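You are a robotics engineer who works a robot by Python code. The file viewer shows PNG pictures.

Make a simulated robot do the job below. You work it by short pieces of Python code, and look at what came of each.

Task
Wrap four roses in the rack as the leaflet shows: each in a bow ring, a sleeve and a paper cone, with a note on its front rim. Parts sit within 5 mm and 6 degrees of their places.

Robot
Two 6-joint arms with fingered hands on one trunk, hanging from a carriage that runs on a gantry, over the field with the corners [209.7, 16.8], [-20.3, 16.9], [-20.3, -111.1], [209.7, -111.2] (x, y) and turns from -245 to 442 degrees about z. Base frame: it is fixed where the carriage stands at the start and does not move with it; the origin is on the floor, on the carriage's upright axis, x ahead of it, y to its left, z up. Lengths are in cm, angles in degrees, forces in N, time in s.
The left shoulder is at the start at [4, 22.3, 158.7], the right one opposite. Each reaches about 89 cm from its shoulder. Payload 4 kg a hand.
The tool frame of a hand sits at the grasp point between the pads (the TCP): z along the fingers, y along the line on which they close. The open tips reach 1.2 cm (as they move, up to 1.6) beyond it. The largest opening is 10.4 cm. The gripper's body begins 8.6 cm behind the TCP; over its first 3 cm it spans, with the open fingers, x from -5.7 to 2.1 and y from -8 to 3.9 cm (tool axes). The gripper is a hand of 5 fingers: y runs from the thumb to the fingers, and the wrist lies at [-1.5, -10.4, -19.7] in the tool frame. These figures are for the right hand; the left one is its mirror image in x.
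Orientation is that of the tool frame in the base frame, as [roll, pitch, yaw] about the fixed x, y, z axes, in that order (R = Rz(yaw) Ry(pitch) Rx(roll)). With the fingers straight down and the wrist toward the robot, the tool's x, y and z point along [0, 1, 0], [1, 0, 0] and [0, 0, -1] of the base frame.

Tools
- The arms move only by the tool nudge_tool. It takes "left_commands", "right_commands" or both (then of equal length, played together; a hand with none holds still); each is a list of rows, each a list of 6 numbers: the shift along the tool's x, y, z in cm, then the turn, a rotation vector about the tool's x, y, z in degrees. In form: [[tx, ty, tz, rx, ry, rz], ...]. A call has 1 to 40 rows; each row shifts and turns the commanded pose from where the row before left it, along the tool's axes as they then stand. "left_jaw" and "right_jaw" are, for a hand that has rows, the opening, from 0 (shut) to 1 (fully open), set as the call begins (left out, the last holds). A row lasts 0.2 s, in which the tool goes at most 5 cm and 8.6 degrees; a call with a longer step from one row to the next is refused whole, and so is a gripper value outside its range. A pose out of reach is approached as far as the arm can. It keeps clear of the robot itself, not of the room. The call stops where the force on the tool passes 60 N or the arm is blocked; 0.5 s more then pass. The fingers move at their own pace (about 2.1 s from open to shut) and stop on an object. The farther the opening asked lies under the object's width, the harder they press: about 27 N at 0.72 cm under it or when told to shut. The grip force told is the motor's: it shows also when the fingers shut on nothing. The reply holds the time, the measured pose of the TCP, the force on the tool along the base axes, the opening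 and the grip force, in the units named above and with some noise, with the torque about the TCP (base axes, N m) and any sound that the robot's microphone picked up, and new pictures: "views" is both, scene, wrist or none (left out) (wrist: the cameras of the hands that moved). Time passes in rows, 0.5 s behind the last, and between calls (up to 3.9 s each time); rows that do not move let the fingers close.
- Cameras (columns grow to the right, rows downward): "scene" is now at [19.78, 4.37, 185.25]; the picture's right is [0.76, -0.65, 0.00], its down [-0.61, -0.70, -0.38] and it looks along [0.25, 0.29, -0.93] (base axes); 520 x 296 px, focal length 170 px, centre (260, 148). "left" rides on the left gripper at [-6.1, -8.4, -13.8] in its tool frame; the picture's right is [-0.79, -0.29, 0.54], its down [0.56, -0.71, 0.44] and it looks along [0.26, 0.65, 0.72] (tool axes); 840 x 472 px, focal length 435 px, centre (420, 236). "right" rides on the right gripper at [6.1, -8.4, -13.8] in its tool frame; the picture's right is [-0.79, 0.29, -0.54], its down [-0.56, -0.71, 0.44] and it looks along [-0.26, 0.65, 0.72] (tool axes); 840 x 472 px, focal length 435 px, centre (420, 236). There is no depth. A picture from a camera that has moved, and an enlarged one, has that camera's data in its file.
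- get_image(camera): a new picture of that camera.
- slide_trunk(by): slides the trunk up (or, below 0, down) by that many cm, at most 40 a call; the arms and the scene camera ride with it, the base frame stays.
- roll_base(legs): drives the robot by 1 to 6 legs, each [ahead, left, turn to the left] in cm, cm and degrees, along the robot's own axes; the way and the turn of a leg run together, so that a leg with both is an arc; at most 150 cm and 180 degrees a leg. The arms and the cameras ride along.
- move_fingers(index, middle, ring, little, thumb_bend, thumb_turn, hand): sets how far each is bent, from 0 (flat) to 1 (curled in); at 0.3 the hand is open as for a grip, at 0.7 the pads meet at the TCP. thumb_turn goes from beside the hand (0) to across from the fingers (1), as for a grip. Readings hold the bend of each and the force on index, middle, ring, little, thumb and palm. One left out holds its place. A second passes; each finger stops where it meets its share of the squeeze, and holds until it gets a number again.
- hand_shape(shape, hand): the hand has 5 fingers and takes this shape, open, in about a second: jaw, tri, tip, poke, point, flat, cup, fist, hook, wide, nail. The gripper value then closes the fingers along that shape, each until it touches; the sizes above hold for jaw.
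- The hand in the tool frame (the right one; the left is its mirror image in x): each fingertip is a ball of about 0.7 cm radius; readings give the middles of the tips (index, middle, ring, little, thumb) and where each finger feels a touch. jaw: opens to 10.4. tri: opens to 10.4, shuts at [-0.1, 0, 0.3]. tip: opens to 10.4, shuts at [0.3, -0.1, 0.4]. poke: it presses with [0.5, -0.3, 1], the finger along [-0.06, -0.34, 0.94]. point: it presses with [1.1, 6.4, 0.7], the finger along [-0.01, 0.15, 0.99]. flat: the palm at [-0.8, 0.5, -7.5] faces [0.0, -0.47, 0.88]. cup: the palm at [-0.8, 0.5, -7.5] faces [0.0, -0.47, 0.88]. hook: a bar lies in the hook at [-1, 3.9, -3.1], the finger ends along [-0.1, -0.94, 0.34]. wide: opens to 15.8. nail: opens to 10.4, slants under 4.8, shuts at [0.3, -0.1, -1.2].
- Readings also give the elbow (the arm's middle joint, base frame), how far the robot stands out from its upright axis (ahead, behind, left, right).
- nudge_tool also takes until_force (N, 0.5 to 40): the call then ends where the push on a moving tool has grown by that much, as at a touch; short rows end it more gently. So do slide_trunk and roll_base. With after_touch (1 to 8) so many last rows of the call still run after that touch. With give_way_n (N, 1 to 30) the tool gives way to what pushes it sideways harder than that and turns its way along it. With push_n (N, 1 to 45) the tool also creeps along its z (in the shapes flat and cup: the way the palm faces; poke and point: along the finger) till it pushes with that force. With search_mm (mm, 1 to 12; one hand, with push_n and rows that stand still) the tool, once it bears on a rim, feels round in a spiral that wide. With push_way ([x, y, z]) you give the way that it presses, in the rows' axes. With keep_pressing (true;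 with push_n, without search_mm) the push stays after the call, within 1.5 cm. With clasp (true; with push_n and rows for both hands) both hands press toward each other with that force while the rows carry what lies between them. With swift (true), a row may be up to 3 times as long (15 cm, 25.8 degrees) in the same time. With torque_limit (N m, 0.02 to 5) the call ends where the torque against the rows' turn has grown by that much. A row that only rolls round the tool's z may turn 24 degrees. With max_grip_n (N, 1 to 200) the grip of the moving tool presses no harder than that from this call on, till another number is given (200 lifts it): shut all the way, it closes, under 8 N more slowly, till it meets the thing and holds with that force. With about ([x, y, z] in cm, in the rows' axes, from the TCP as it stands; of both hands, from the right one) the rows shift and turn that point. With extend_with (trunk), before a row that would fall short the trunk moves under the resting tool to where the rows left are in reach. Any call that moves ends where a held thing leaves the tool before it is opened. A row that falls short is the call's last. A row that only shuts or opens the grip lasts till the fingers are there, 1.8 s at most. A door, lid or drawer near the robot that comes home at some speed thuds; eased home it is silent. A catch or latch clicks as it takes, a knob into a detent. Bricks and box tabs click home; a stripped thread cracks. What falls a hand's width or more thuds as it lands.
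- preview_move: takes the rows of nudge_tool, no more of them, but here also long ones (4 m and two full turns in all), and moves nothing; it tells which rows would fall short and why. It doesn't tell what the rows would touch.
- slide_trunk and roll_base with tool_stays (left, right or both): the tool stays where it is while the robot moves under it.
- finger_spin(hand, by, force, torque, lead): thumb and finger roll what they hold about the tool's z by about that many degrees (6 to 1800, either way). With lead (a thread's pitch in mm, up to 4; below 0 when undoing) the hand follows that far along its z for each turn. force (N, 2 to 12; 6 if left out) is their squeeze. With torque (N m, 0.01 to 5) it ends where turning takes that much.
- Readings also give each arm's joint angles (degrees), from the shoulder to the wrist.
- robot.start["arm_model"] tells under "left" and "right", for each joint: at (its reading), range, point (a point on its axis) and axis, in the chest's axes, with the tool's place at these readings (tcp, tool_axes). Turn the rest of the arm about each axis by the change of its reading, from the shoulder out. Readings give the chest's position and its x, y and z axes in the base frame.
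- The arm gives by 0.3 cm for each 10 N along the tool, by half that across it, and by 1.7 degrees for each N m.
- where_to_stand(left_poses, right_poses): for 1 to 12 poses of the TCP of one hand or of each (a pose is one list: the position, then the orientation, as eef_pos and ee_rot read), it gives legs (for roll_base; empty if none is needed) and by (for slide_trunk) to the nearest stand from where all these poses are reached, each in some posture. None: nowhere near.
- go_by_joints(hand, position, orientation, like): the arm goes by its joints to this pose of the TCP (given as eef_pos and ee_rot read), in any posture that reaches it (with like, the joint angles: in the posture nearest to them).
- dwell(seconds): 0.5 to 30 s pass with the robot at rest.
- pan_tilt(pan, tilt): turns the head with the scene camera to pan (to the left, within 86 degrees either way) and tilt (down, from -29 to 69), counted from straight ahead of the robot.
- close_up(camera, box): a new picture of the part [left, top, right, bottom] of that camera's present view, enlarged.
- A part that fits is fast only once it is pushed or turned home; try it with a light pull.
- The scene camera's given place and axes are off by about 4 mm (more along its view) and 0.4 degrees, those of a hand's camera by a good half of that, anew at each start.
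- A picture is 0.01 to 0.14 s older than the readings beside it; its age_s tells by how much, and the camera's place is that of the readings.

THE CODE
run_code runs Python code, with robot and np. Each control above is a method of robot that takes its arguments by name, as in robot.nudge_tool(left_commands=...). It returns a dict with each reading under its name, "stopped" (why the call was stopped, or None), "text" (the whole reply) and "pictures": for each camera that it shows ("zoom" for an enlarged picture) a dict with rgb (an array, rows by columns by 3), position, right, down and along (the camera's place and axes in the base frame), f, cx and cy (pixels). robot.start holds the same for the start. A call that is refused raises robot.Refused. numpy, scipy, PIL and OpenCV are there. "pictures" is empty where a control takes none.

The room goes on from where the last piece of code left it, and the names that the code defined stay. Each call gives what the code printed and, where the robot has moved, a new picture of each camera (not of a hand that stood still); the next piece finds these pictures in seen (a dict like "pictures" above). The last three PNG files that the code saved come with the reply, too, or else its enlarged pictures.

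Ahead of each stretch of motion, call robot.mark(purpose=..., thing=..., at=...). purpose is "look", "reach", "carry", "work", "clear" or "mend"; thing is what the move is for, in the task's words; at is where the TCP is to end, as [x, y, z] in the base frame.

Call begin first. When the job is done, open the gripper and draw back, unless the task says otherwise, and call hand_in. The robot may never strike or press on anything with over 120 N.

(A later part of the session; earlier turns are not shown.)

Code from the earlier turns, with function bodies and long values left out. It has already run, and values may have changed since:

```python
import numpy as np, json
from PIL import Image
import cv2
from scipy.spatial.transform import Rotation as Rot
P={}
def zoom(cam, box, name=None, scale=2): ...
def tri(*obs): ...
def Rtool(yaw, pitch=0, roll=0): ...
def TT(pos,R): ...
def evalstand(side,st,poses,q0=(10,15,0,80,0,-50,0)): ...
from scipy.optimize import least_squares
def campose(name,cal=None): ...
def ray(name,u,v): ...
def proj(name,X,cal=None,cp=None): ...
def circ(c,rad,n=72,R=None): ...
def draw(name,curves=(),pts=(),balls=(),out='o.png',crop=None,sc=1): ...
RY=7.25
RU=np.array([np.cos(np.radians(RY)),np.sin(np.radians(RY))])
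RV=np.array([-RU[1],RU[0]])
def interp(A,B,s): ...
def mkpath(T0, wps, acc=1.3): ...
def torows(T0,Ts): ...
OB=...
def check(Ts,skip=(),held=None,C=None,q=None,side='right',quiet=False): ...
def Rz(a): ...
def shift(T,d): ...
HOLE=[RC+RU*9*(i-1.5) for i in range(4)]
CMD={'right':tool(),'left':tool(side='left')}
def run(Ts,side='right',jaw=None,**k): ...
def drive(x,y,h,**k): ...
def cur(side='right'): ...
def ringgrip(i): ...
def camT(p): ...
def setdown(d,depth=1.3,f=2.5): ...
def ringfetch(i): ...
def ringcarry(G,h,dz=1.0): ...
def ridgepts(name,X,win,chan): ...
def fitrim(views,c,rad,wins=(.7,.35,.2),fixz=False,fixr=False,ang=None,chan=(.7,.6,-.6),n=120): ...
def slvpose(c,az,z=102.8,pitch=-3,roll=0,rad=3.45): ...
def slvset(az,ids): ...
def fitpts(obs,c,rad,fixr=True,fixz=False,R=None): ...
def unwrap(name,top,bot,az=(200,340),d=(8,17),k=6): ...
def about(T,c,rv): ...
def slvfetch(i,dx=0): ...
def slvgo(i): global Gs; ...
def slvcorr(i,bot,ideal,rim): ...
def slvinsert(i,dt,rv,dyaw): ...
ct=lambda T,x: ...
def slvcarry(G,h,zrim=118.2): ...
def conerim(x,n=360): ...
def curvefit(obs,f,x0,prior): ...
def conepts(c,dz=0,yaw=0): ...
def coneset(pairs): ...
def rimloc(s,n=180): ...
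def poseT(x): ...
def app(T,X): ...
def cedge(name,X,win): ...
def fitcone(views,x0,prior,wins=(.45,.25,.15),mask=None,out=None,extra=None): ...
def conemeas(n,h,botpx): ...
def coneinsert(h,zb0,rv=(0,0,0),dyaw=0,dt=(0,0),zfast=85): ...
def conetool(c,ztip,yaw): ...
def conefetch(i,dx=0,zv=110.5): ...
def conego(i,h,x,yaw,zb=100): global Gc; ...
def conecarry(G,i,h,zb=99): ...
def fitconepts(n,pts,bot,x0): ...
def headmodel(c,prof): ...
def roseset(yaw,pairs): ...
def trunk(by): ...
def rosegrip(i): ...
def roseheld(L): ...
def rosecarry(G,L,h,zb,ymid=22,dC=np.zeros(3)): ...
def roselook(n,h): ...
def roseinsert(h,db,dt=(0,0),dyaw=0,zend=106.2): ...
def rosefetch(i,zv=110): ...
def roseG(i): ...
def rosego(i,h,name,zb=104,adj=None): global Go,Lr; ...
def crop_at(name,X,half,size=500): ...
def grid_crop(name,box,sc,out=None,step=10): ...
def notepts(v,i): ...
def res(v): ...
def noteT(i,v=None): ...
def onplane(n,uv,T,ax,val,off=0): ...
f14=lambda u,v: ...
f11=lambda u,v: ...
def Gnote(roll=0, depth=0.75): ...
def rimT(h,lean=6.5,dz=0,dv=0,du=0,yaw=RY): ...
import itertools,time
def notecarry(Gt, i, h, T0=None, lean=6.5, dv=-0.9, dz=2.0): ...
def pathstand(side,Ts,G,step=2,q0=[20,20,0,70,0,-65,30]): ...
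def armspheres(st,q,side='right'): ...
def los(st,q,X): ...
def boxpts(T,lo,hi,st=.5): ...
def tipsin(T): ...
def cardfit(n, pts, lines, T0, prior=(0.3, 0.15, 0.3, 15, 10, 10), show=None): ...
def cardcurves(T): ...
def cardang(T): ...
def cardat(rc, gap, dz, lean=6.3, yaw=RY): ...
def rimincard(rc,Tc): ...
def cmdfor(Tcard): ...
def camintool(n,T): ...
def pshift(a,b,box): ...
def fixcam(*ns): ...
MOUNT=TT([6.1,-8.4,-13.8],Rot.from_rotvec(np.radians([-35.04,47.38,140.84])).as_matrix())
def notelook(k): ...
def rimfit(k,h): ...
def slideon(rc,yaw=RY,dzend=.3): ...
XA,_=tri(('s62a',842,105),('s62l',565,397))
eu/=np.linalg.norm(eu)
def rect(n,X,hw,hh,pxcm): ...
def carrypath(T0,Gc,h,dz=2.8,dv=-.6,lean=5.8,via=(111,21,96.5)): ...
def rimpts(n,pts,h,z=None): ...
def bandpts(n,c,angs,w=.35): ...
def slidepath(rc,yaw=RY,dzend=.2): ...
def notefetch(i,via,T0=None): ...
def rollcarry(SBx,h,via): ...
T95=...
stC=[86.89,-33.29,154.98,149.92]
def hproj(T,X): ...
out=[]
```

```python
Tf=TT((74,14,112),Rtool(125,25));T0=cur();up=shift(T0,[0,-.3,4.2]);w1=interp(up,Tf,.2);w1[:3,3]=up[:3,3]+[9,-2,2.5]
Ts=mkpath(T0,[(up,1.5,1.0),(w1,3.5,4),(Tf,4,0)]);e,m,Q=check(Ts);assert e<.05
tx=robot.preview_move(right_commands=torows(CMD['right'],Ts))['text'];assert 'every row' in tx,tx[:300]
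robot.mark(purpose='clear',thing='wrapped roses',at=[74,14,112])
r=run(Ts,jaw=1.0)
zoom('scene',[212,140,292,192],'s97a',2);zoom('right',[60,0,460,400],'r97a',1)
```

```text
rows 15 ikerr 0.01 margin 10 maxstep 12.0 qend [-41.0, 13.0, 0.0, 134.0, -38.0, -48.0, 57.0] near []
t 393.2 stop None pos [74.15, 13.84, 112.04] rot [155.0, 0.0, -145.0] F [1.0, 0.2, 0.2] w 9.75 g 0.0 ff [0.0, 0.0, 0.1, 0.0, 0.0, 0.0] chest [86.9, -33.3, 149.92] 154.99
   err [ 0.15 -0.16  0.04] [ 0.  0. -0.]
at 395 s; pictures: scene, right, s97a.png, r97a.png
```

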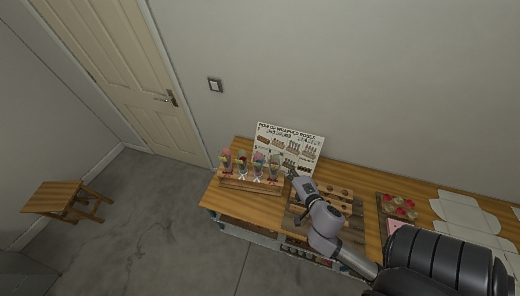

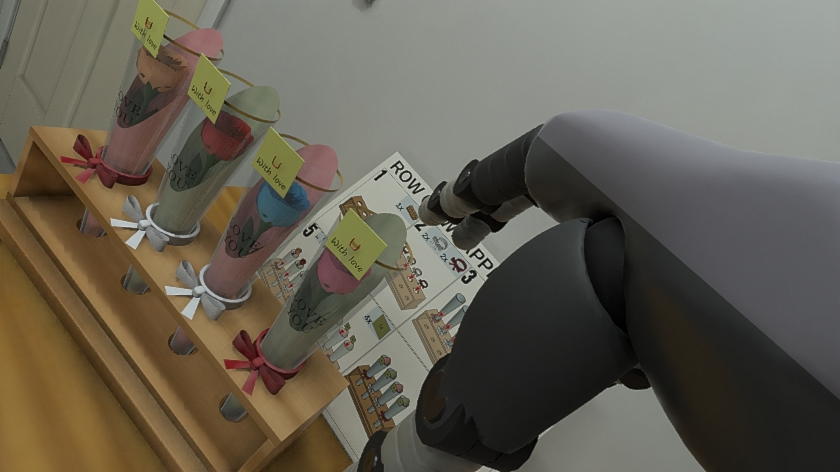

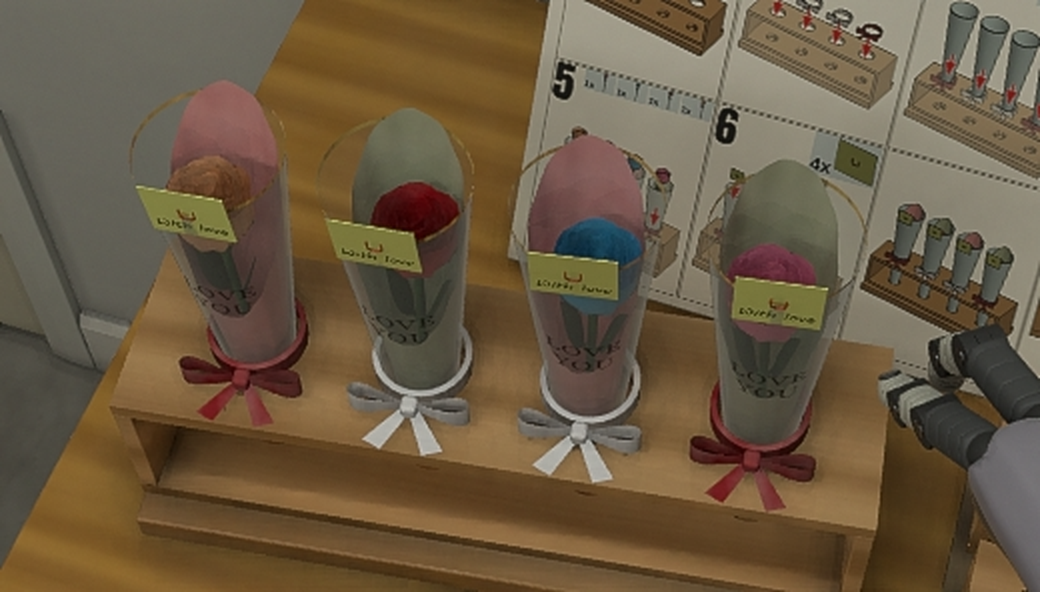

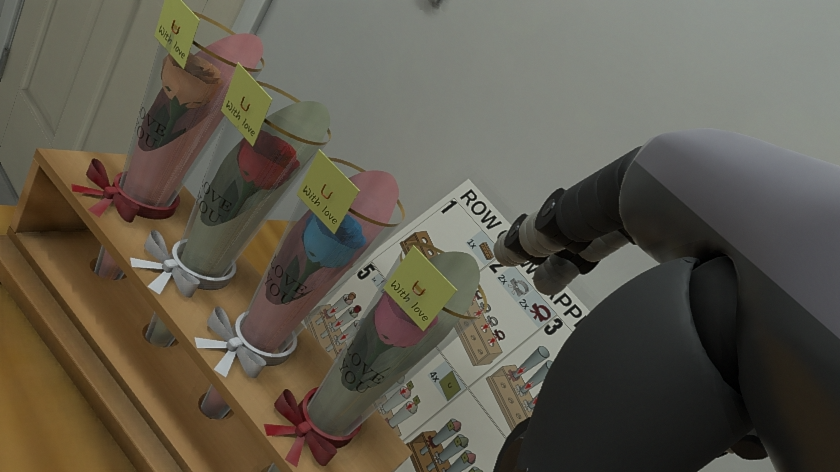

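```python
def boxaround(cam,X,half):
    n='r97f' if cam=='right' else 's97f';uv=proj(n,[X])[0];o,R=campose(n);hp=half*P[n]['f']/((X-o)@R[:,2]);W,H=(840,472) if cam=='right' else (520,296)
    return [int(max(0,uv[0]-hp)),int(max(0,uv[1]-hp)),int(min(W,uv[0]+hp)),int(min(H,uv[1]+hp))]
zoom('right',[0,0,840,472],'r97f',1);zoom('scene',[0,0,520,296],'s97f',1)
for h in range(4):
    X=np.r_[HOLE[h]-[0,1],103.]
    zoom('right',boxaround('right',X,6),'r97t%d'%h,1);zoom('scene',boxaround('scene',X,7),'s97t%d'%h,2)
    X=np.r_[HOLE[h]-[0,1.5],89.]
    zoom('right',boxaround('right',X,6),'r97b%d'%h,1);zoom('scene',boxaround('scene',X,7),'s97b%d'%h,2)
ims=[]
for h in range(4):
    cs3=[cardcurves(cardat([*HOLE[h],105.2],.1,0,5.8))[0],circ([*HOLE[h],105.2],3.59)]
    draw('r97t%d'%h,curves=cs3,out='t.png');ims.append(np.array(Image.open('t.png'))[:,120:720])
Image.fromarray(np.vstack([np.hstack(ims[:2]),np.hstack(ims[2:])])).save('a.png')
ims=[]
for h in range(4):
    cs3=[cardcurves(cardat([*HOLE[h],105.2],.1,0,5.8))[0],circ([*HOLE[h],105.2],3.59)]
    draw('s97t%d'%h,curves=cs3,out='t.png');ims.append(np.array(Image.open('t.png'))[:,220:820])
Image.fromarray(np.vstack([np.hstack(ims[:2]),np.hstack(ims[2:])])).save('b.png')
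import os;os.remove('t.png')
```

```text
at 409 s; pictures: s97b3.png, a.png, b.png
```

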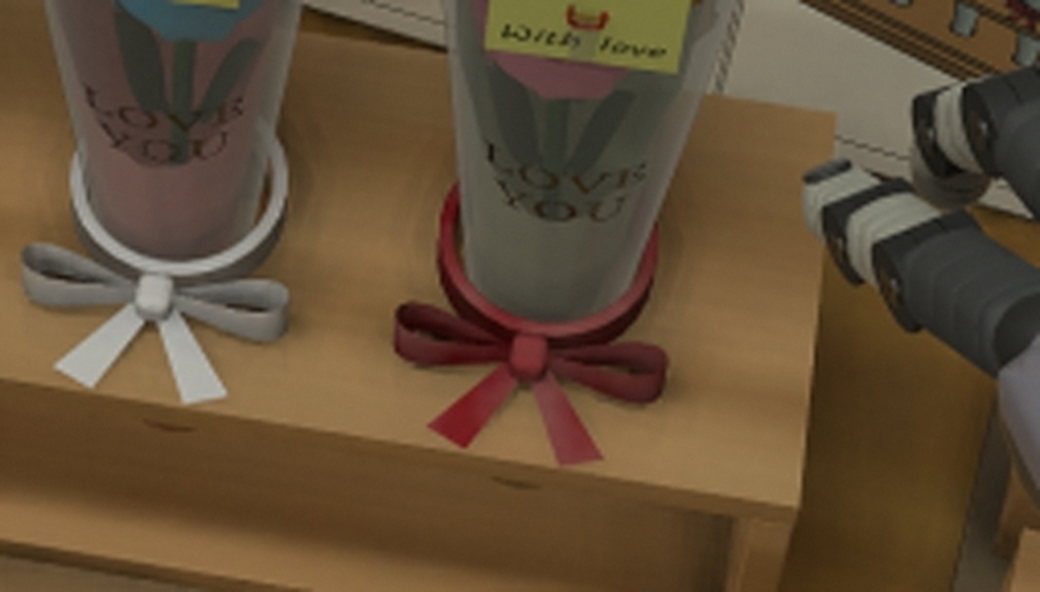

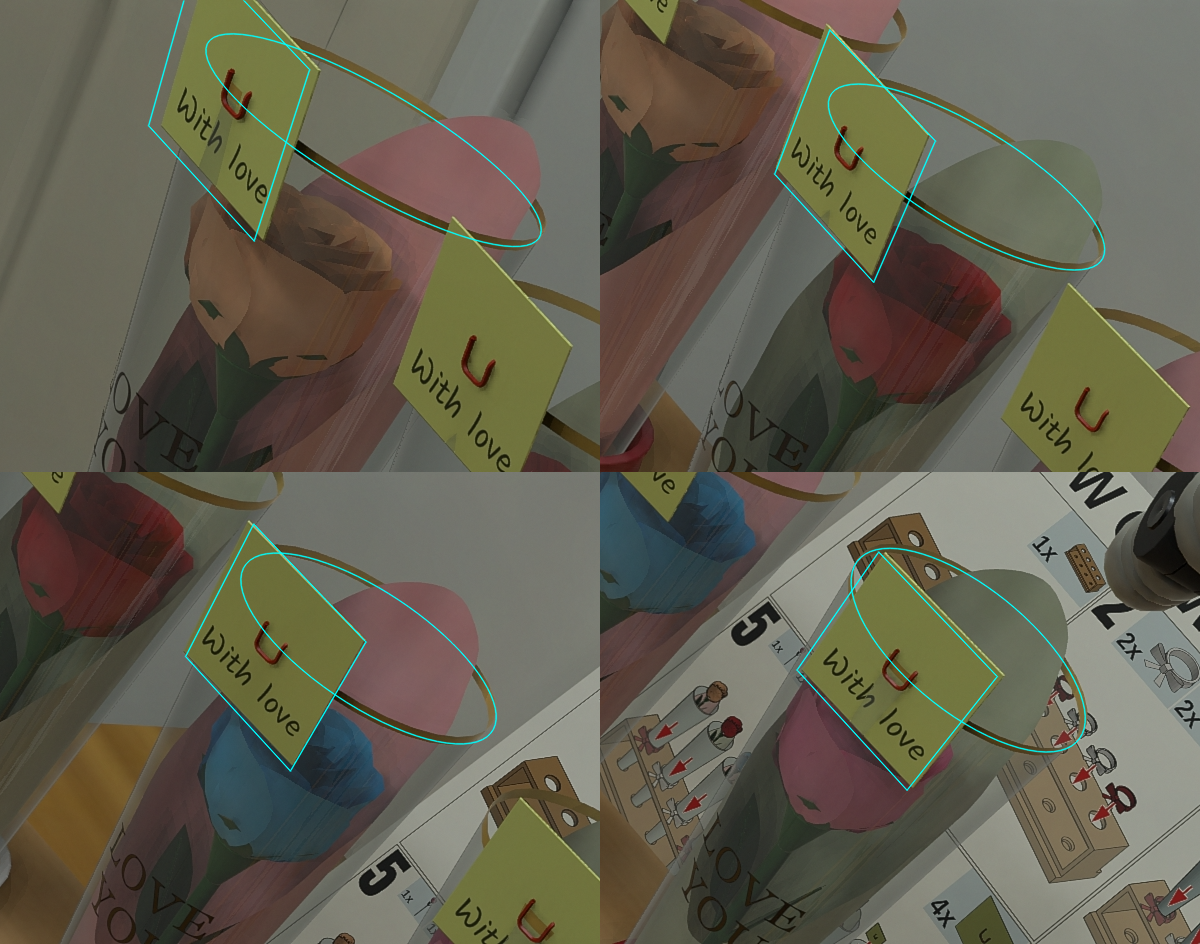

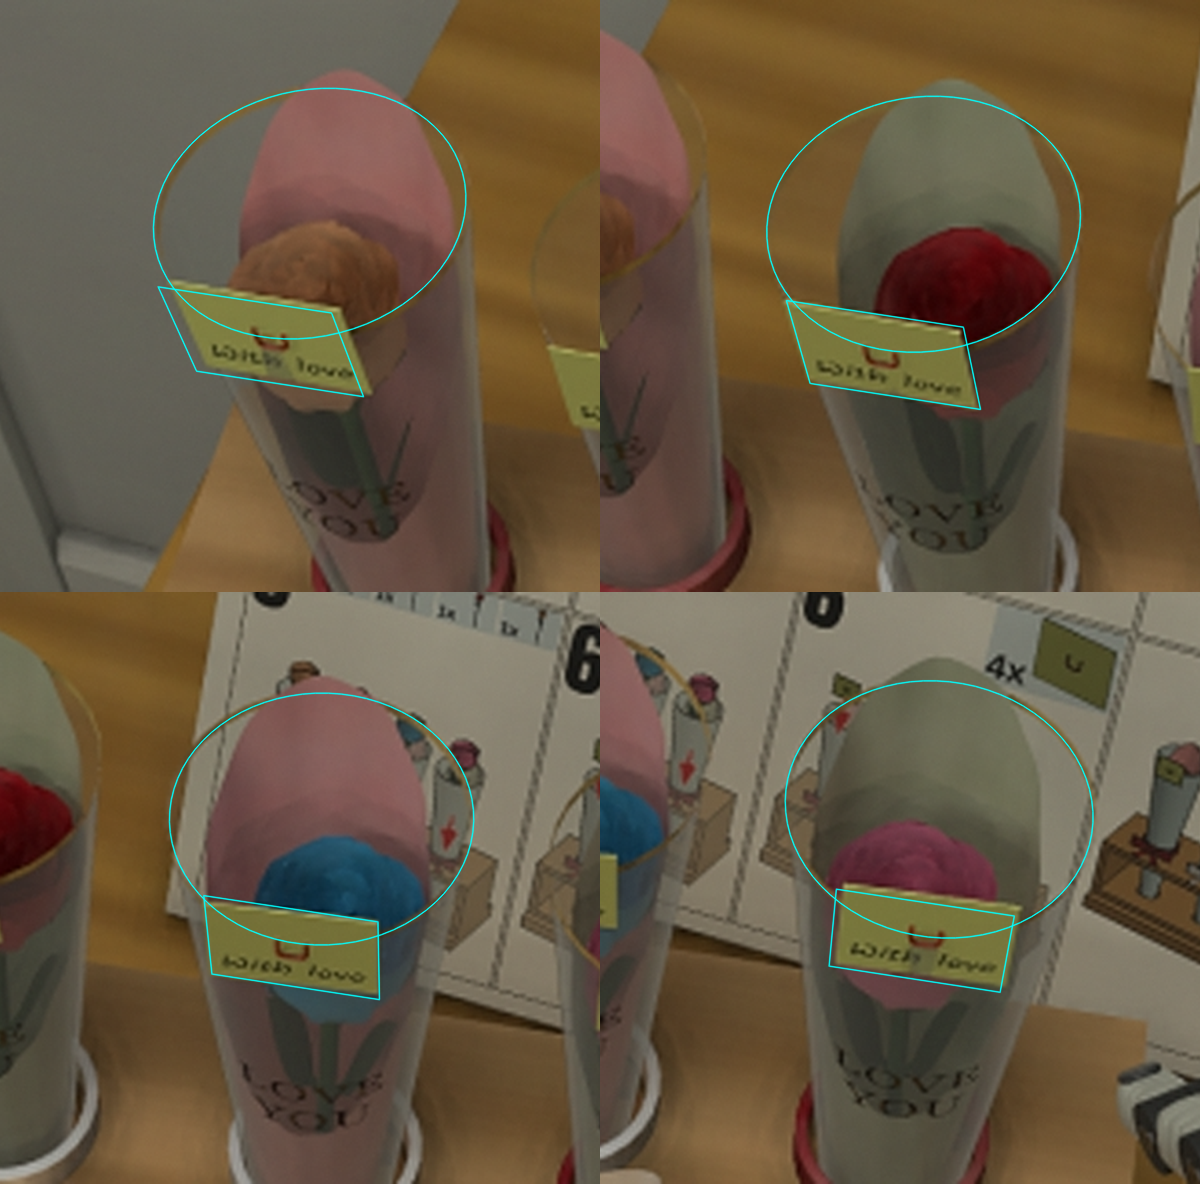

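```python
HA={0:dict(tr=(319,69),bl=(162,124),br=(265,239)),1:dict(tl=(829,25),tr=(932,141),bl=(779,172),br=(872,280)),2:dict(tl=(248,521),tr=(364,642),bl=(186,657),br=(292,770)),3:dict(tl=(884,552),tr=(1004,676),bl=(802,673),br=(912,789))}
SCN={0:dict(tl=(171,283),tr=(339,310),bl=(204,367),br=(373,394)),1:dict(tl=(786,300),tr=(960,329),bl=(810,378),br=(978,406)),2:dict(tl=(205,900),tr=(380,922),bl=(213,971),br=(381,994)),3:dict(tl=(843,885),tr=(1021,908),bl=(833,962),br=(1005,987))}
CC=dict(tl=[-2,0,0],tr=[2,0,0],bl=[-2,0,-4],br=[2,0,-4]);NF=[]
for h in range(4):
    T0=cardat([*HOLE[h],105.2],0,0,5.8);c=np.array([0,0,-2.])
    def pose(x):
        R=Rot.from_rotvec(np.radians(x[3:])).as_matrix();return T0@TT(x[:3]+c-R@c,R)
    def res(x):
        T=pose(x);o=[]
        for k,p in HA[h].items(): o+=list((proj('r97t%d'%h,app(T,[CC[k]])[0]+x[6:9] if len(x)>6 else app(T,[CC[k]])[0])-(np.array(p)+[120-600*(h%2),-472*(h//2)]))/1.5)
        for k,p in SCN[h].items(): o+=list((proj('s97t%d'%h,app(T,[CC[k]])[0])-(np.array(p)+[220-600*(h%2),-592*(h//2)]))/2)
        return np.array(o)
    s=least_squares(res,np.zeros(6));NF.append(pose(s.x));print(h,np.round(s.x,2),cardang(pose(s.x)),'rms',np.round(np.sqrt(np.mean(s.fun**2)),2))
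    x=fitrim(['s97t%d'%h,'r97t%d'%h],[*HOLE[h],105.2],3.59,wins=(.3,.2,.12),fixr=True,ang=(-40,200),chan=(.5,.5,-1));print('   rim',np.round(Rz(-RY)@(x[:3]-[*HOLE[h],105.2]),2))
im=rect('r24a',XA+eu*.4,4.6,1.5,260);Image.fromarray(im[:,600:1700]).save('a.png')
g=im.astype(float).mean(2)
for x0 in (860,1380): print([int(g[y,x0-6:x0+6].mean()) for y in range(100,160,4)])
```

```text
0 [ 0.26 -0.07  0.22  0.54  0.3  -0.77] {'yaw': 6.5, 'lean': 6.3, 'roll': -0.4} rms 0.7
['s97t0', 'r97t0'] [ 37.1   25.84 105.21   3.59] [66, 72] 0.24
   rim [ 0.09 -0.05  0.01]
1 [-0.04 -0.08  0.03  1.78  0.58 -1.09] {'yaw': 6.2, 'lean': 7.6, 'roll': -0.7} rms 0.7
['s97t1', 'r97t1'] [ 45.79  27.06 105.12   3.59] [55, 72] 0.52
   rim [-0.14  0.06 -0.08]
2 [ 0.   -0.12  0.02  2.25  0.13  1.23] {'yaw': 8.5, 'lean': 8.0, 'roll': 0.0} rms 0.86
['s97t2', 'r97t2'] [ 54.82  28.03 105.29   3.59] [72, 86] 0.41
   rim [-0.06 -0.12  0.09]
3 [ 0.08  0.03  0.02 -0.63 -0.02  0.9 ] {'yaw': 8.1, 'lean': 5.2, 'roll': 0.1} rms 0.66
['s97t3', 'r97t3'] [ 63.82  29.26 105.23   3.59] [72, 64] 0.39
   rim [ 0.02 -0.04  0.03]
[85, 86, 89, 93, 93, 85, 66, 46, 32, 27, 26, 27, 29, 30, 30]
[82, 84, 87, 90, 90, 82, 65, 45, 28, 21, 20, 23, 26, 28, 31]
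at 409 s; pictures: a.png
```

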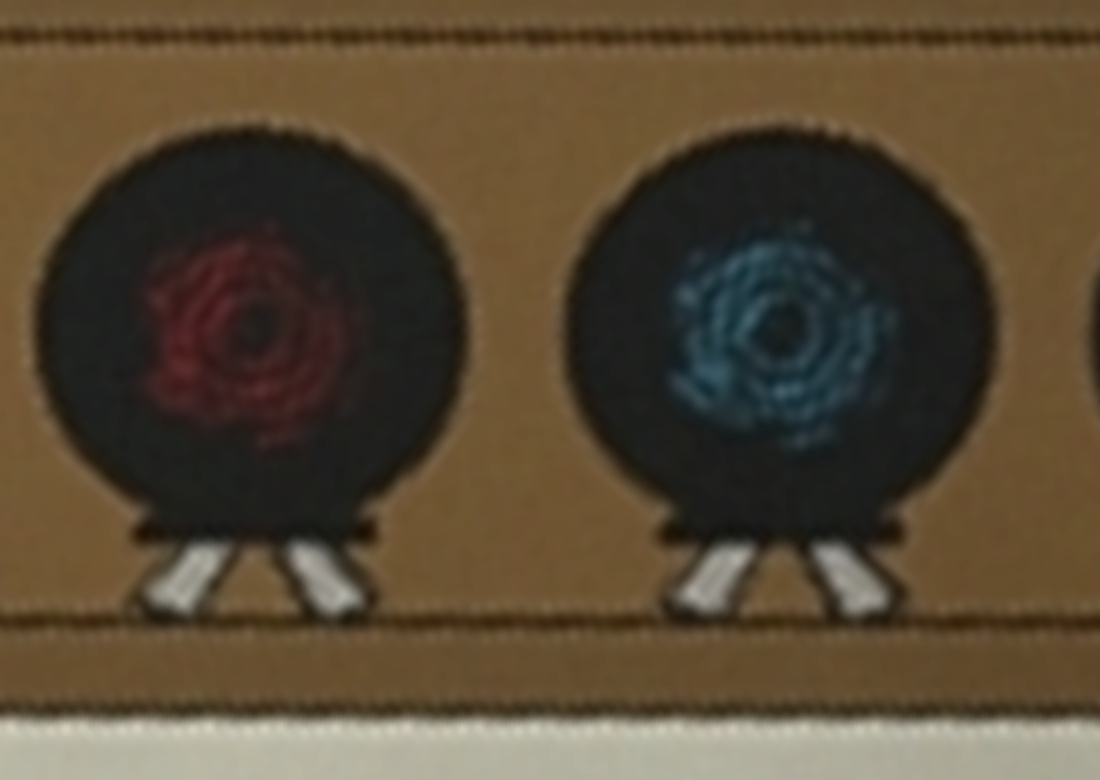

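```python
hs={0:((315,317),(292,280)),1:((964,322),(920,316)),2:((341,929),(294,778)),3:((913,915),(865,748))}
for h,(a,b) in hs.items():
    p,e=tri(('s97t%d'%h,a[0]+220-600*(h%2),a[1]-592*(h//2)),('r97t%d'%h,b[0]+120-600*(h%2),b[1]-472*(h//2)))
    print(h,np.round(Rz(-RY)@(p-[*HOLE[h],0]),2),e)
for h in range(4):
    X=np.r_[HOLE[h],95.];zoom('right',boxaround('right',X,9),'r97m%d'%h,1);zoom('scene',boxaround('scene',X,10),'s97m%d'%h,2)
for pre,cr,out in (('r97m',(120,720),'a.png'),('s97m',(220,820),'b.png')):
    ims=[]
    for h in range(4):
        draw(pre+str(h),curves=[np.array([[*HOLE[h],z] for z in (78,103)])],pts=[np.r_[HOLE[h],z] for z in (90,95,99)],out='t.png');ims.append(np.clip(np.array(Image.open('t.png'))[:,cr[0]:cr[1]]*1.4,0,255).astype(np.uint8))
    Image.fromarray(np.vstack([np.hstack(ims[:2]),np.hstack(ims[2:])])).save(out)
os.remove('t.png')
```

```text
0 [ -0.49  -0.22 101.04] [0.01, 0.01]
1 [  0.65  -0.01 101.23] [0.0, 0.0]
2 [  0.52  -0.52 101.16] [0.04, 0.04]
3 [ -0.3   -0.56 101.18] [0.05, 0.05]
at 417 s; pictures: s97m3.png, a.png, b.png
```

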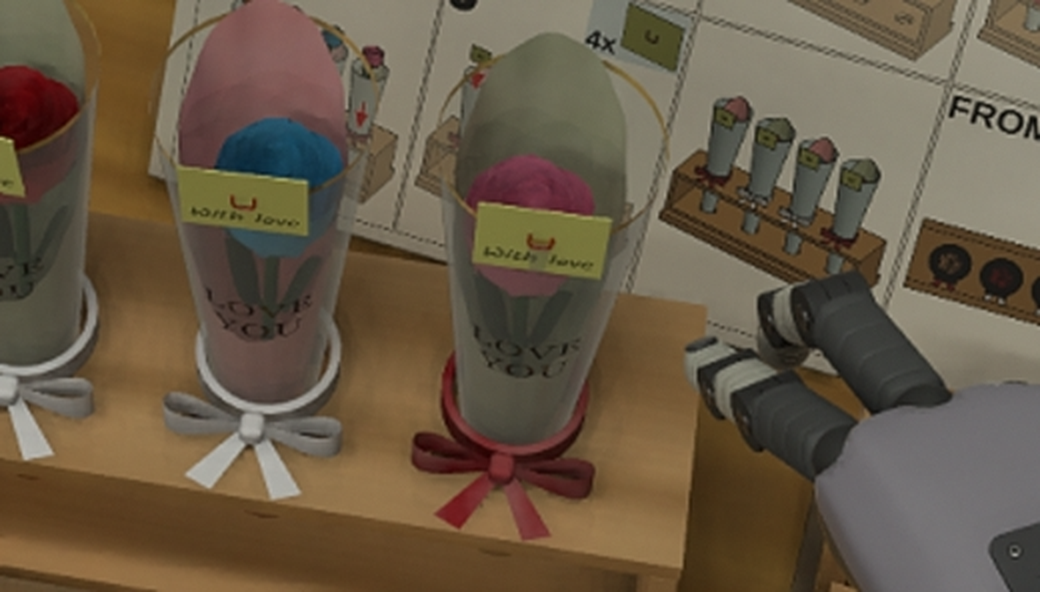

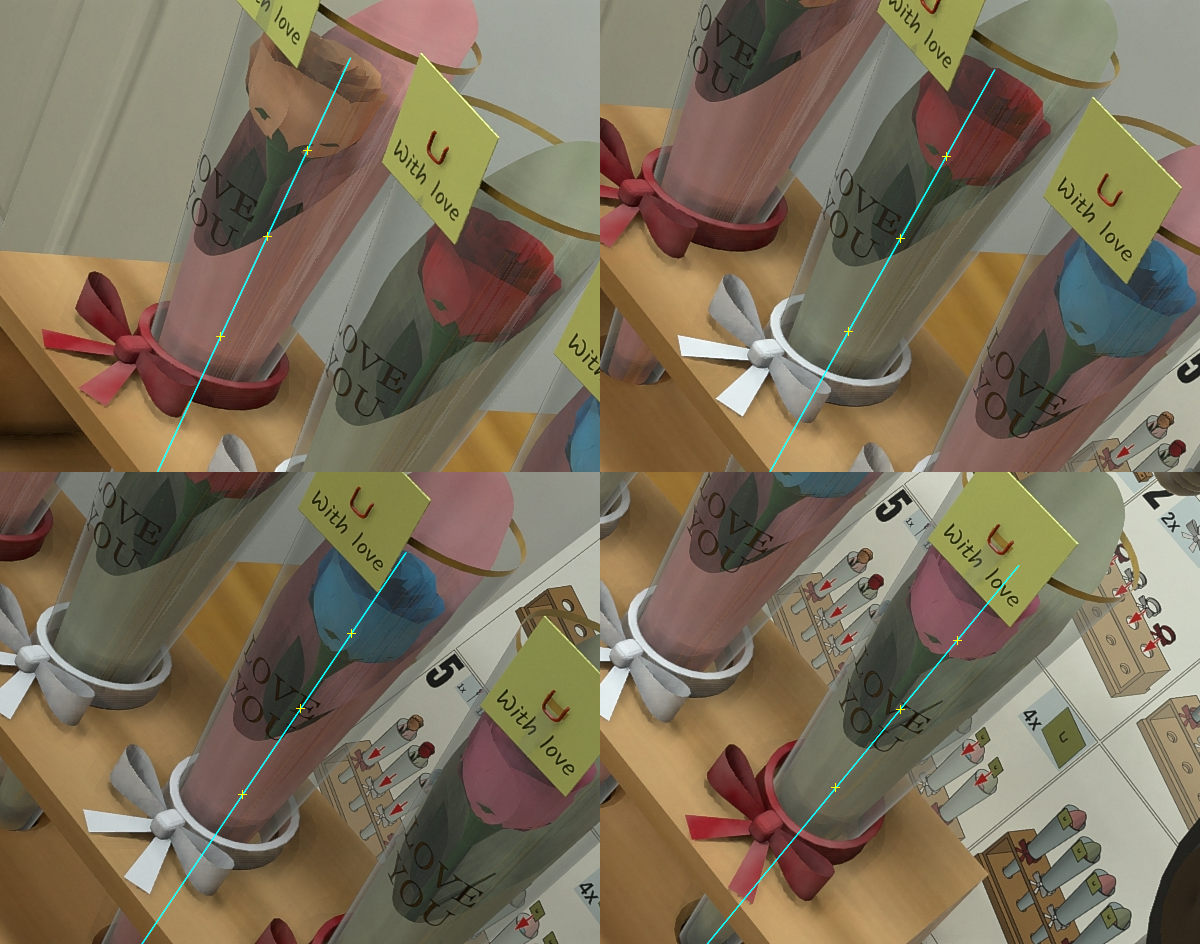

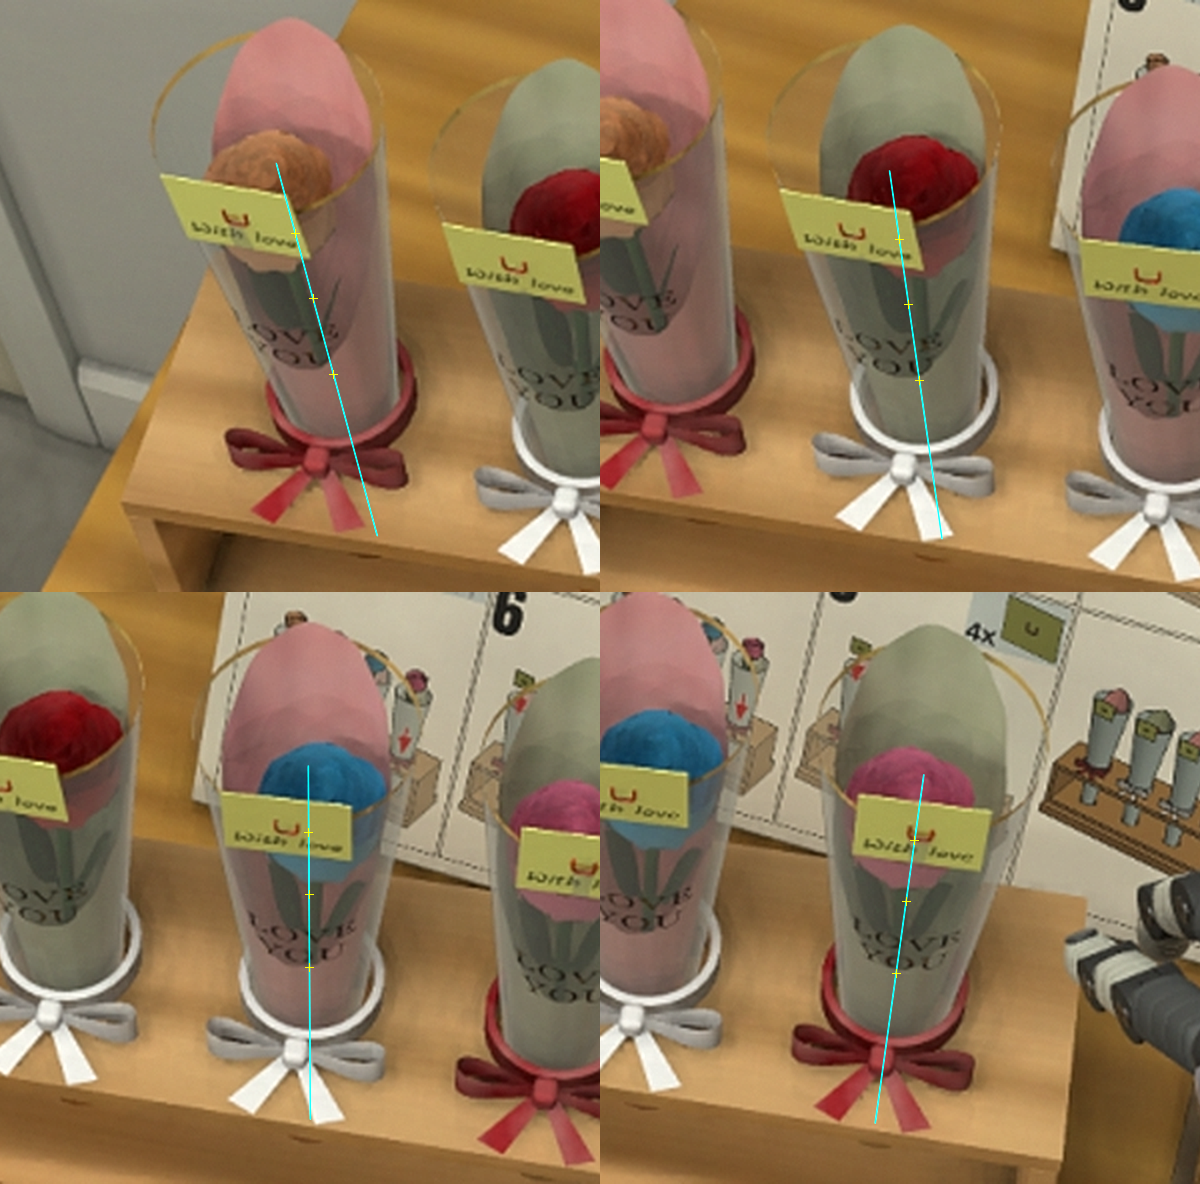

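```python
for h in range(4):
    X=np.r_[HOLE[h],96.];zoom('right',boxaround('right',X,4.5),'r97s%d'%h,1);zoom('scene',boxaround('scene',X,5),'s97s%d'%h,2)
def enh(im): 
    im=im.astype(float);return np.clip((im-im.mean((0,1))*.55)*3.2,0,255).astype(np.uint8)
for pre,cr,out in (('r97s',(160,680),'a.png'),('s97s',(260,780),'b.png')):
    ims=[]
    for h in range(4):
        n=pre+str(h);im=enh(P[n]['rgb']).copy()
        for z in (92,94,96,98,100):
            u,v=proj(n,[[*HOLE[h],z]])[0];cv2.drawMarker(im,(int(u),int(v)),(255,255,0),cv2.MARKER_CROSS,9,1)
        ims.append(im[:,cr[0]:cr[1]])
    Image.fromarray(np.vstack([np.hstack(ims[:2]),np.hstack(ims[2:])])).save(out)
```

```text
at 424 s; pictures: s97s3.png, a.png, b.png
```

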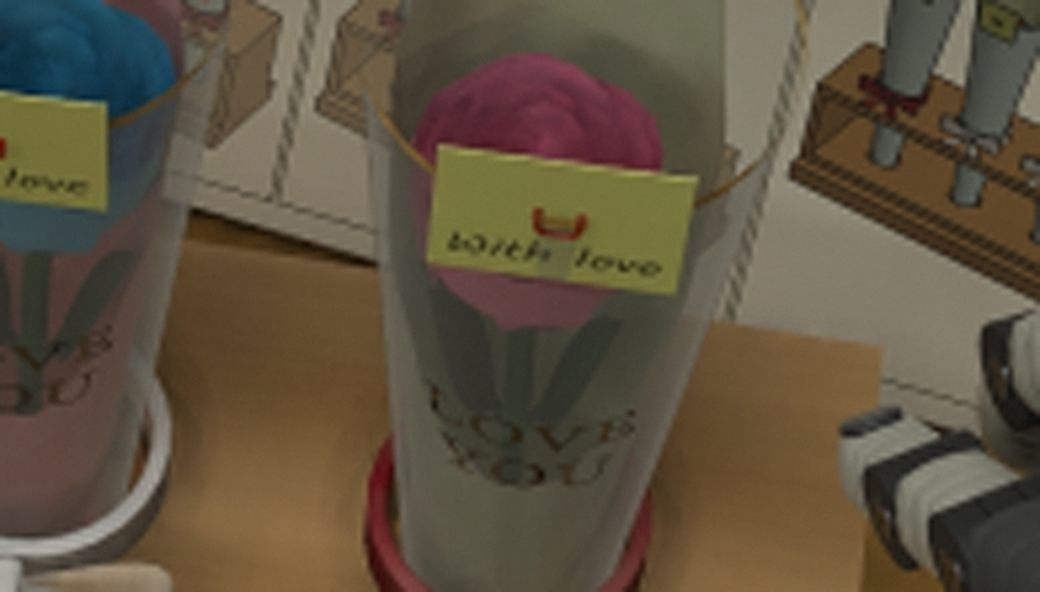

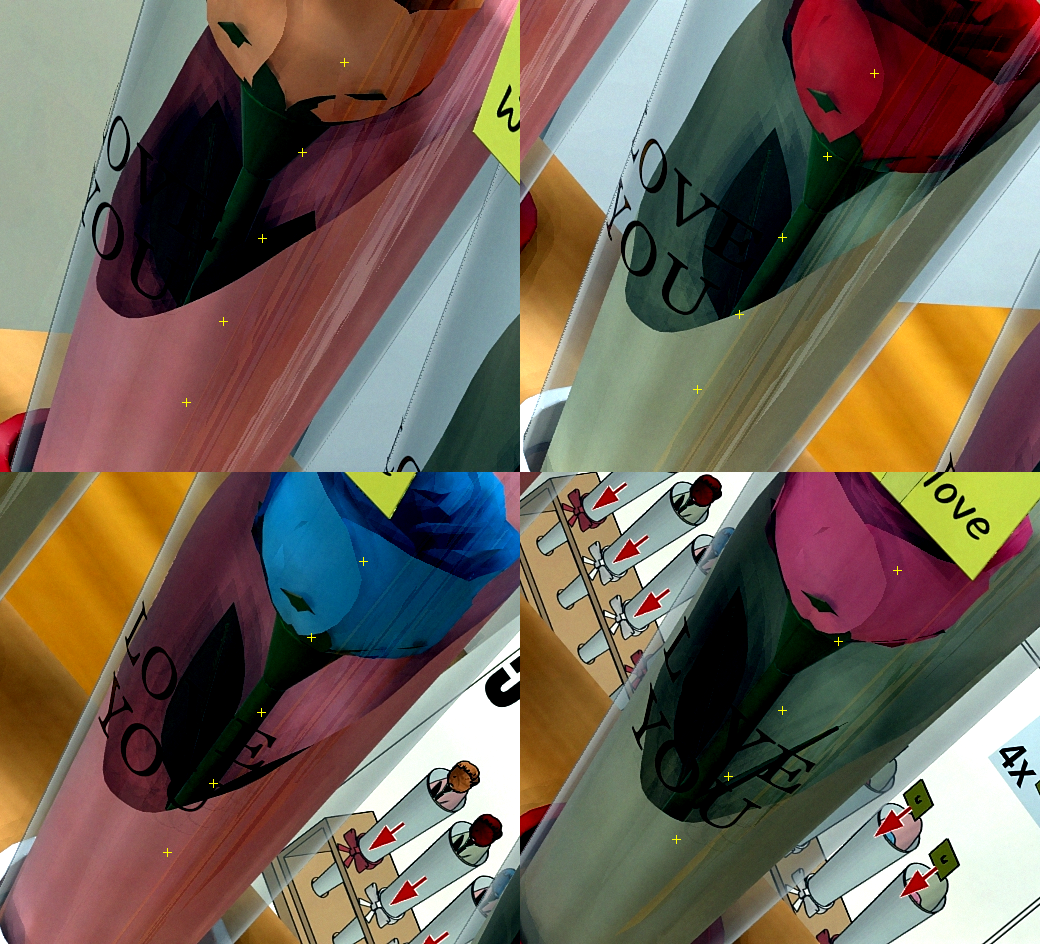

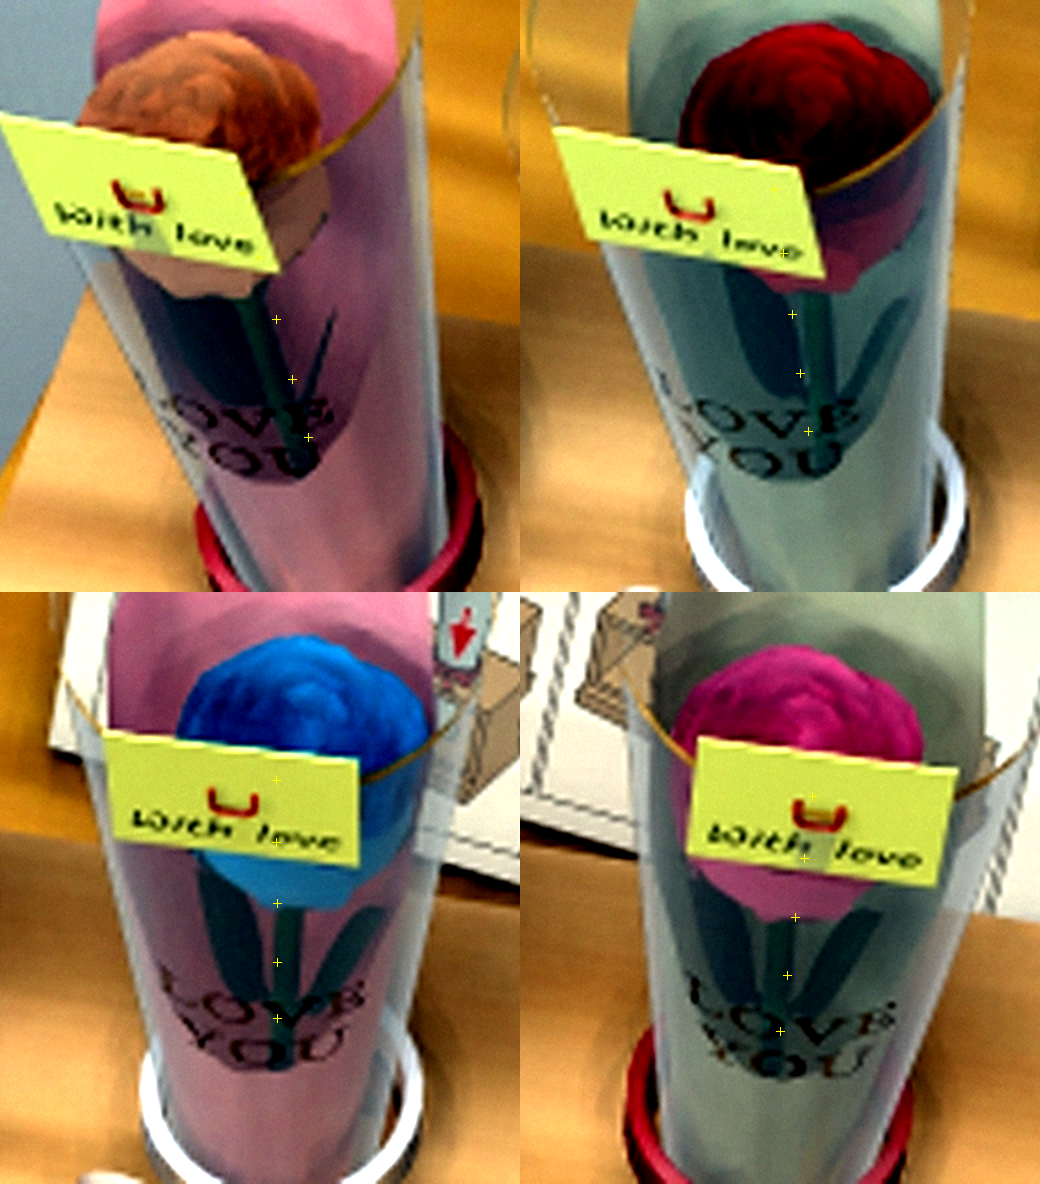

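```python
SH={0:[(258,176),(232,230),(200,298)],1:[(815,210),(785,260),(748,310)],2:[(268,690),(240,728),(183,805)],3:[(778,672),(745,718),(690,795)]}
SS={0:[(252,310),(270,375),(298,460)],1:[(813,305),(822,385),(827,440)],2:[(288,915),(286,985),(283,1060)],3:[(781,930),(777,990),(772,1055)]}
for h in range(4):
    def res(x):
        A=np.array([[*(HOLE[h]+x[:2]),90.],[*(HOLE[h]+x[:2]+x[2:]*10),100.]]);o=[]
        for n,pts,off in (('r97s%d'%h,SH[h],[160-520*(h%2),-472*(h//2)]),('s97s%d'%h,SS[h],[260-520*(h%2),-592*(h//2)])):
            a,b=proj(n,A);d=(b-a)/np.linalg.norm(b-a)
            for p in pts: p=np.array(p)+off-a;o.append((d[0]*p[1]-d[1]*p[0])/2)
        return np.r_[o,(x[:2]-x[2:]*12.5)/.25]
    s=least_squares(res,np.zeros(4));x=s.x;R2=Rz(-RY)[:2,:2]
    print(h,{z:np.round(R2@(x[:2]+x[2:]*(z-90)),2).tolist() for z in (77.5,90.3,95,101.2)},'tilt',round(float(np.degrees(np.linalg.norm(x[2:]))),1),np.round(s.fun,1))
```

```text
0 {77.5: [-0.08, -0.19], 90.3: [-0.1, -0.44], 95: [-0.1, -0.53], 101.2: [-0.11, -0.65]} tilt 1.1 [ 1.1 -0.1 -1.2  0.1 -0.6  0.7 -0.2 -0.8]
1 {77.5: [-0.04, -0.19], 90.3: [0.34, -0.27], 95: [0.49, -0.29], 101.2: [0.67, -0.33]} tilt 1.8 [ 1.   0.9 -2.2 -0.7  0.4  0.5 -0.1 -0.8]
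2 {77.5: [-0.21, -0.2], 90.3: [0.17, -0.71], 95: [0.31, -0.9], 101.2: [0.5, -1.14]} tilt 2.8 [ 1.1  0.2 -1.6 -0.4  0.2  0.3 -0.7 -0.9]
3 {77.5: [0.28, 0.06], 90.3: [-0.04, -0.65], 95: [-0.15, -0.91], 101.2: [-0.31, -1.25]} tilt 3.5 [-0.4 -0.1  0.5 -0.3  0.1  0.3  1.1  0.4]
at 424 s; pictures: none, as the robot has not moved
```

```python
def headz(n,uv,h,zs=(102.6,103.0)): 
    out=[]
    for z in zs:
        o,d=ray(n,*uv);p=o+d*(z-o[2])/d[2];out.append(np.round((Rz(-RY)@(p-[*HOLE[h],0]))[:2],2).tolist())
    return out
for h,uv in enumerate([(222,88),(820,92),(312,700),(797,712)]): print(h,headz('s97s%d'%h,(uv[0]+260-520*(h%2),uv[1]-592*(h//2)),h))
L=[('r96w',0),('r81r',1),('r77r',1),('r65r',2),('r73r',2),('r59a',2),('r61b',3),('r77f',3)]
ims=[]
for n,h in L:
    X=np.r_[HOLE[h],102.];im=crop_at(n,X,4,330).copy();uv0=proj(n,[X])[0];o,R=campose(n);sc=330/(8*P[n]['f']/((X-o)@R[:,2]))
    for c in (circ([*HOLE[h],102.8],.5),circ([*HOLE[h],105.2],3.59),circ([*HOLE[h],102.3],2.15)):
        cv2.polylines(im,[np.round((proj(n,c)-uv0)*sc+165).astype(np.int32)],False,(0,255,255),1,cv2.LINE_AA)
    ims.append(im)
Image.fromarray(np.vstack([np.hstack(ims[:4]),np.hstack(ims[4:])])).save('a.png')
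```

```text
0 [[-0.06, 0.38], [0.08, 0.12]]
1 [[0.89, 0.41], [0.98, 0.15]]
2 [[0.6, 0.02], [0.65, -0.24]]
3 [[-0.45, -0.07], [-0.44, -0.33]]
at 424 s; pictures: a.png
```

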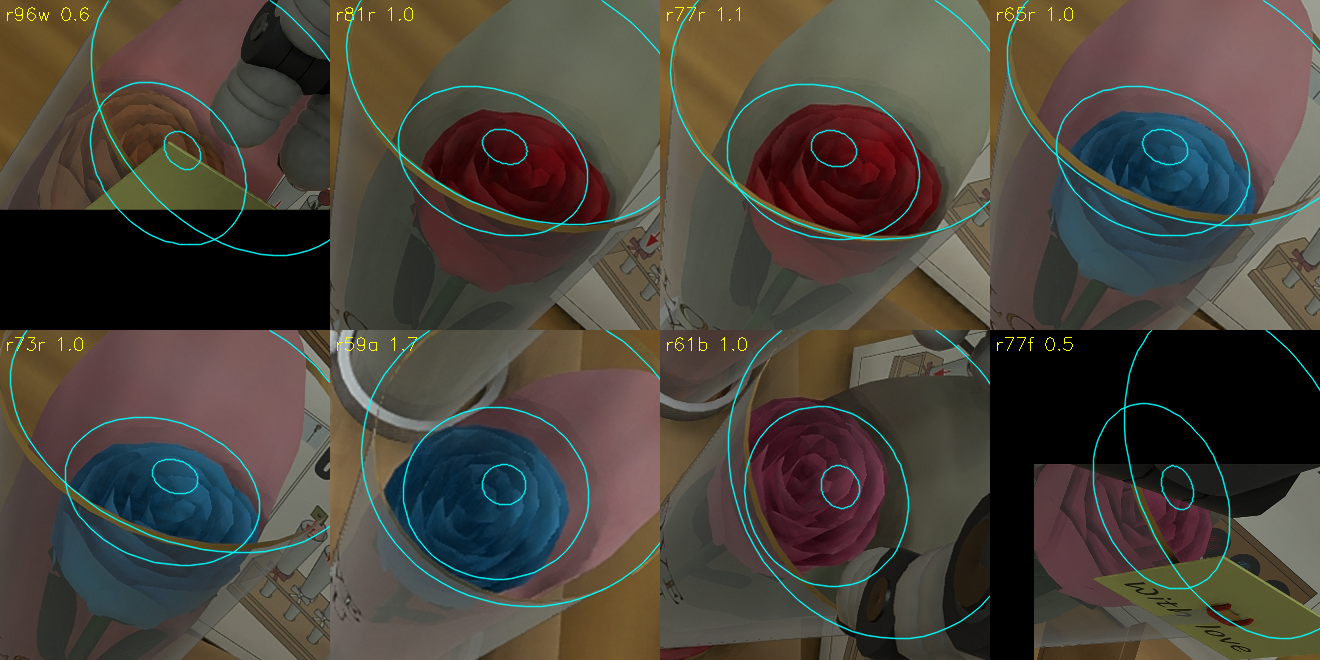

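```python
def uncrop(n,h,c):
    X=np.r_[HOLE[h],102.];uv0=proj(n,[X])[0];o,R=campose(n);sc=330/(8*P[n]['f']/((X-o)@R[:,2]));return (np.array(c)-165)/sc+uv0
SP={0:[('r96w',(160,148))],1:[('r81r',(197,176)),('r77r',(193,170))],2:[('r65r',(182,172)),('r73r',(176,166)),('r59a',(160,180))],3:[('r61b',(160,143))]}
SS2=[(215,95),(815,100),(312,702),(797,712)]
import io,contextlib
for h in range(4):
    A=np.zeros((3,3));b=np.zeros(3);rs=[]
    for n,c in SP[h]:
        with contextlib.redirect_stdout(io.StringIO()): x=fitrim([n],[*HOLE[h],105.2],3.59,wins=(.45,.25,.15),fixr=True,fixz=True,chan=(.5,.5,-1),ang=(118,232) if h==0 else None)
        o,d=ray(n,*uncrop(n,h,c));rs.append((o-[*(x[:2]-HOLE[h]),0],d))
    uv=SS2[h];rs.append(ray('s97s%d'%h,uv[0]+260-520*(h%2),uv[1]-592*(h//2)))
    for o,d in rs: M=np.eye(3)-np.outer(d,d);A+=M;b+=M@o
    p=np.linalg.solve(A,b);print(h,np.round(Rz(-RY)@(p-[*HOLE[h],0]),2),[round(float(np.linalg.norm(np.cross(p-o,d))),2) for o,d in rs],'at z=102.6:',[np.round((Rz(-RY)@(o+d*(102.6-o[2])/d[2]-[*HOLE[h],0]))[:2],2).tolist() for o,d in rs])
```

```text
0 [ -0.28   0.44 102.09] [0.1, 0.1] at z=102.6: [[-0.45, -0.12], [-0.14, 0.22]]
1 [  0.42   1.3  100.76] [0.03, 0.15, 0.12] at z=102.6: [[0.7, -0.12], [0.62, -0.1], [0.85, 0.24]]
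2 [  0.6   -0.37 102.63] [0.15, 0.09, 0.15, 0.27] at z=102.6: [[0.58, -0.53], [0.5, -0.35], [0.7, -0.47], [0.61, -0.02]]
3 [ -0.32  -0.6  102.88] [0.31, 0.31] at z=102.6: [[-0.23, -0.77], [-0.45, -0.07]]
at 424 s; pictures: none, as the robot has not moved
```

```python
def topview(n,c,z,half=5.5,pxcm=45):
    u,v=np.meshgrid(np.arange(-half,half,1/pxcm),np.arange(half,-half,-1/pxcm));W=np.r_[c,z]+u[...,None]*np.r_[RU[:2],0]+v[...,None]*np.r_[RV[:2],0];uv=proj(n,W)-.5
    im=np.clip(cv2.remap(P[n]['rgb'],uv[...,0].astype(np.float32),uv[...,1].astype(np.float32),cv2.INTER_CUBIC)*1.3,0,255).astype(np.uint8);m=int(half*pxcm)
    cv2.line(im,(m,0),(m,2*m),(0,255,255),1);return im,m
rows=[]
for z in (88.35,89.25):
    ims=[]
    for h in range(4):
        im,m=topview('s97b%d'%h,HOLE[h]-RV[:2]*1.5,z,4.6,36)
        if z>89: cv2.circle(im,(m,m-int(1.5*36)),int(2.45*36),(0,255,255),1,cv2.LINE_AA)
        else:
            for y in (290,305): cv2.line(im,(0,y),(2*m,y),(0,255,255),1)
        ims.append(im)
    rows.append(np.hstack(ims))
Image.fromarray(np.vstack(rows)).save('a.png')
```

```text
at 424 s; pictures: a.png
```

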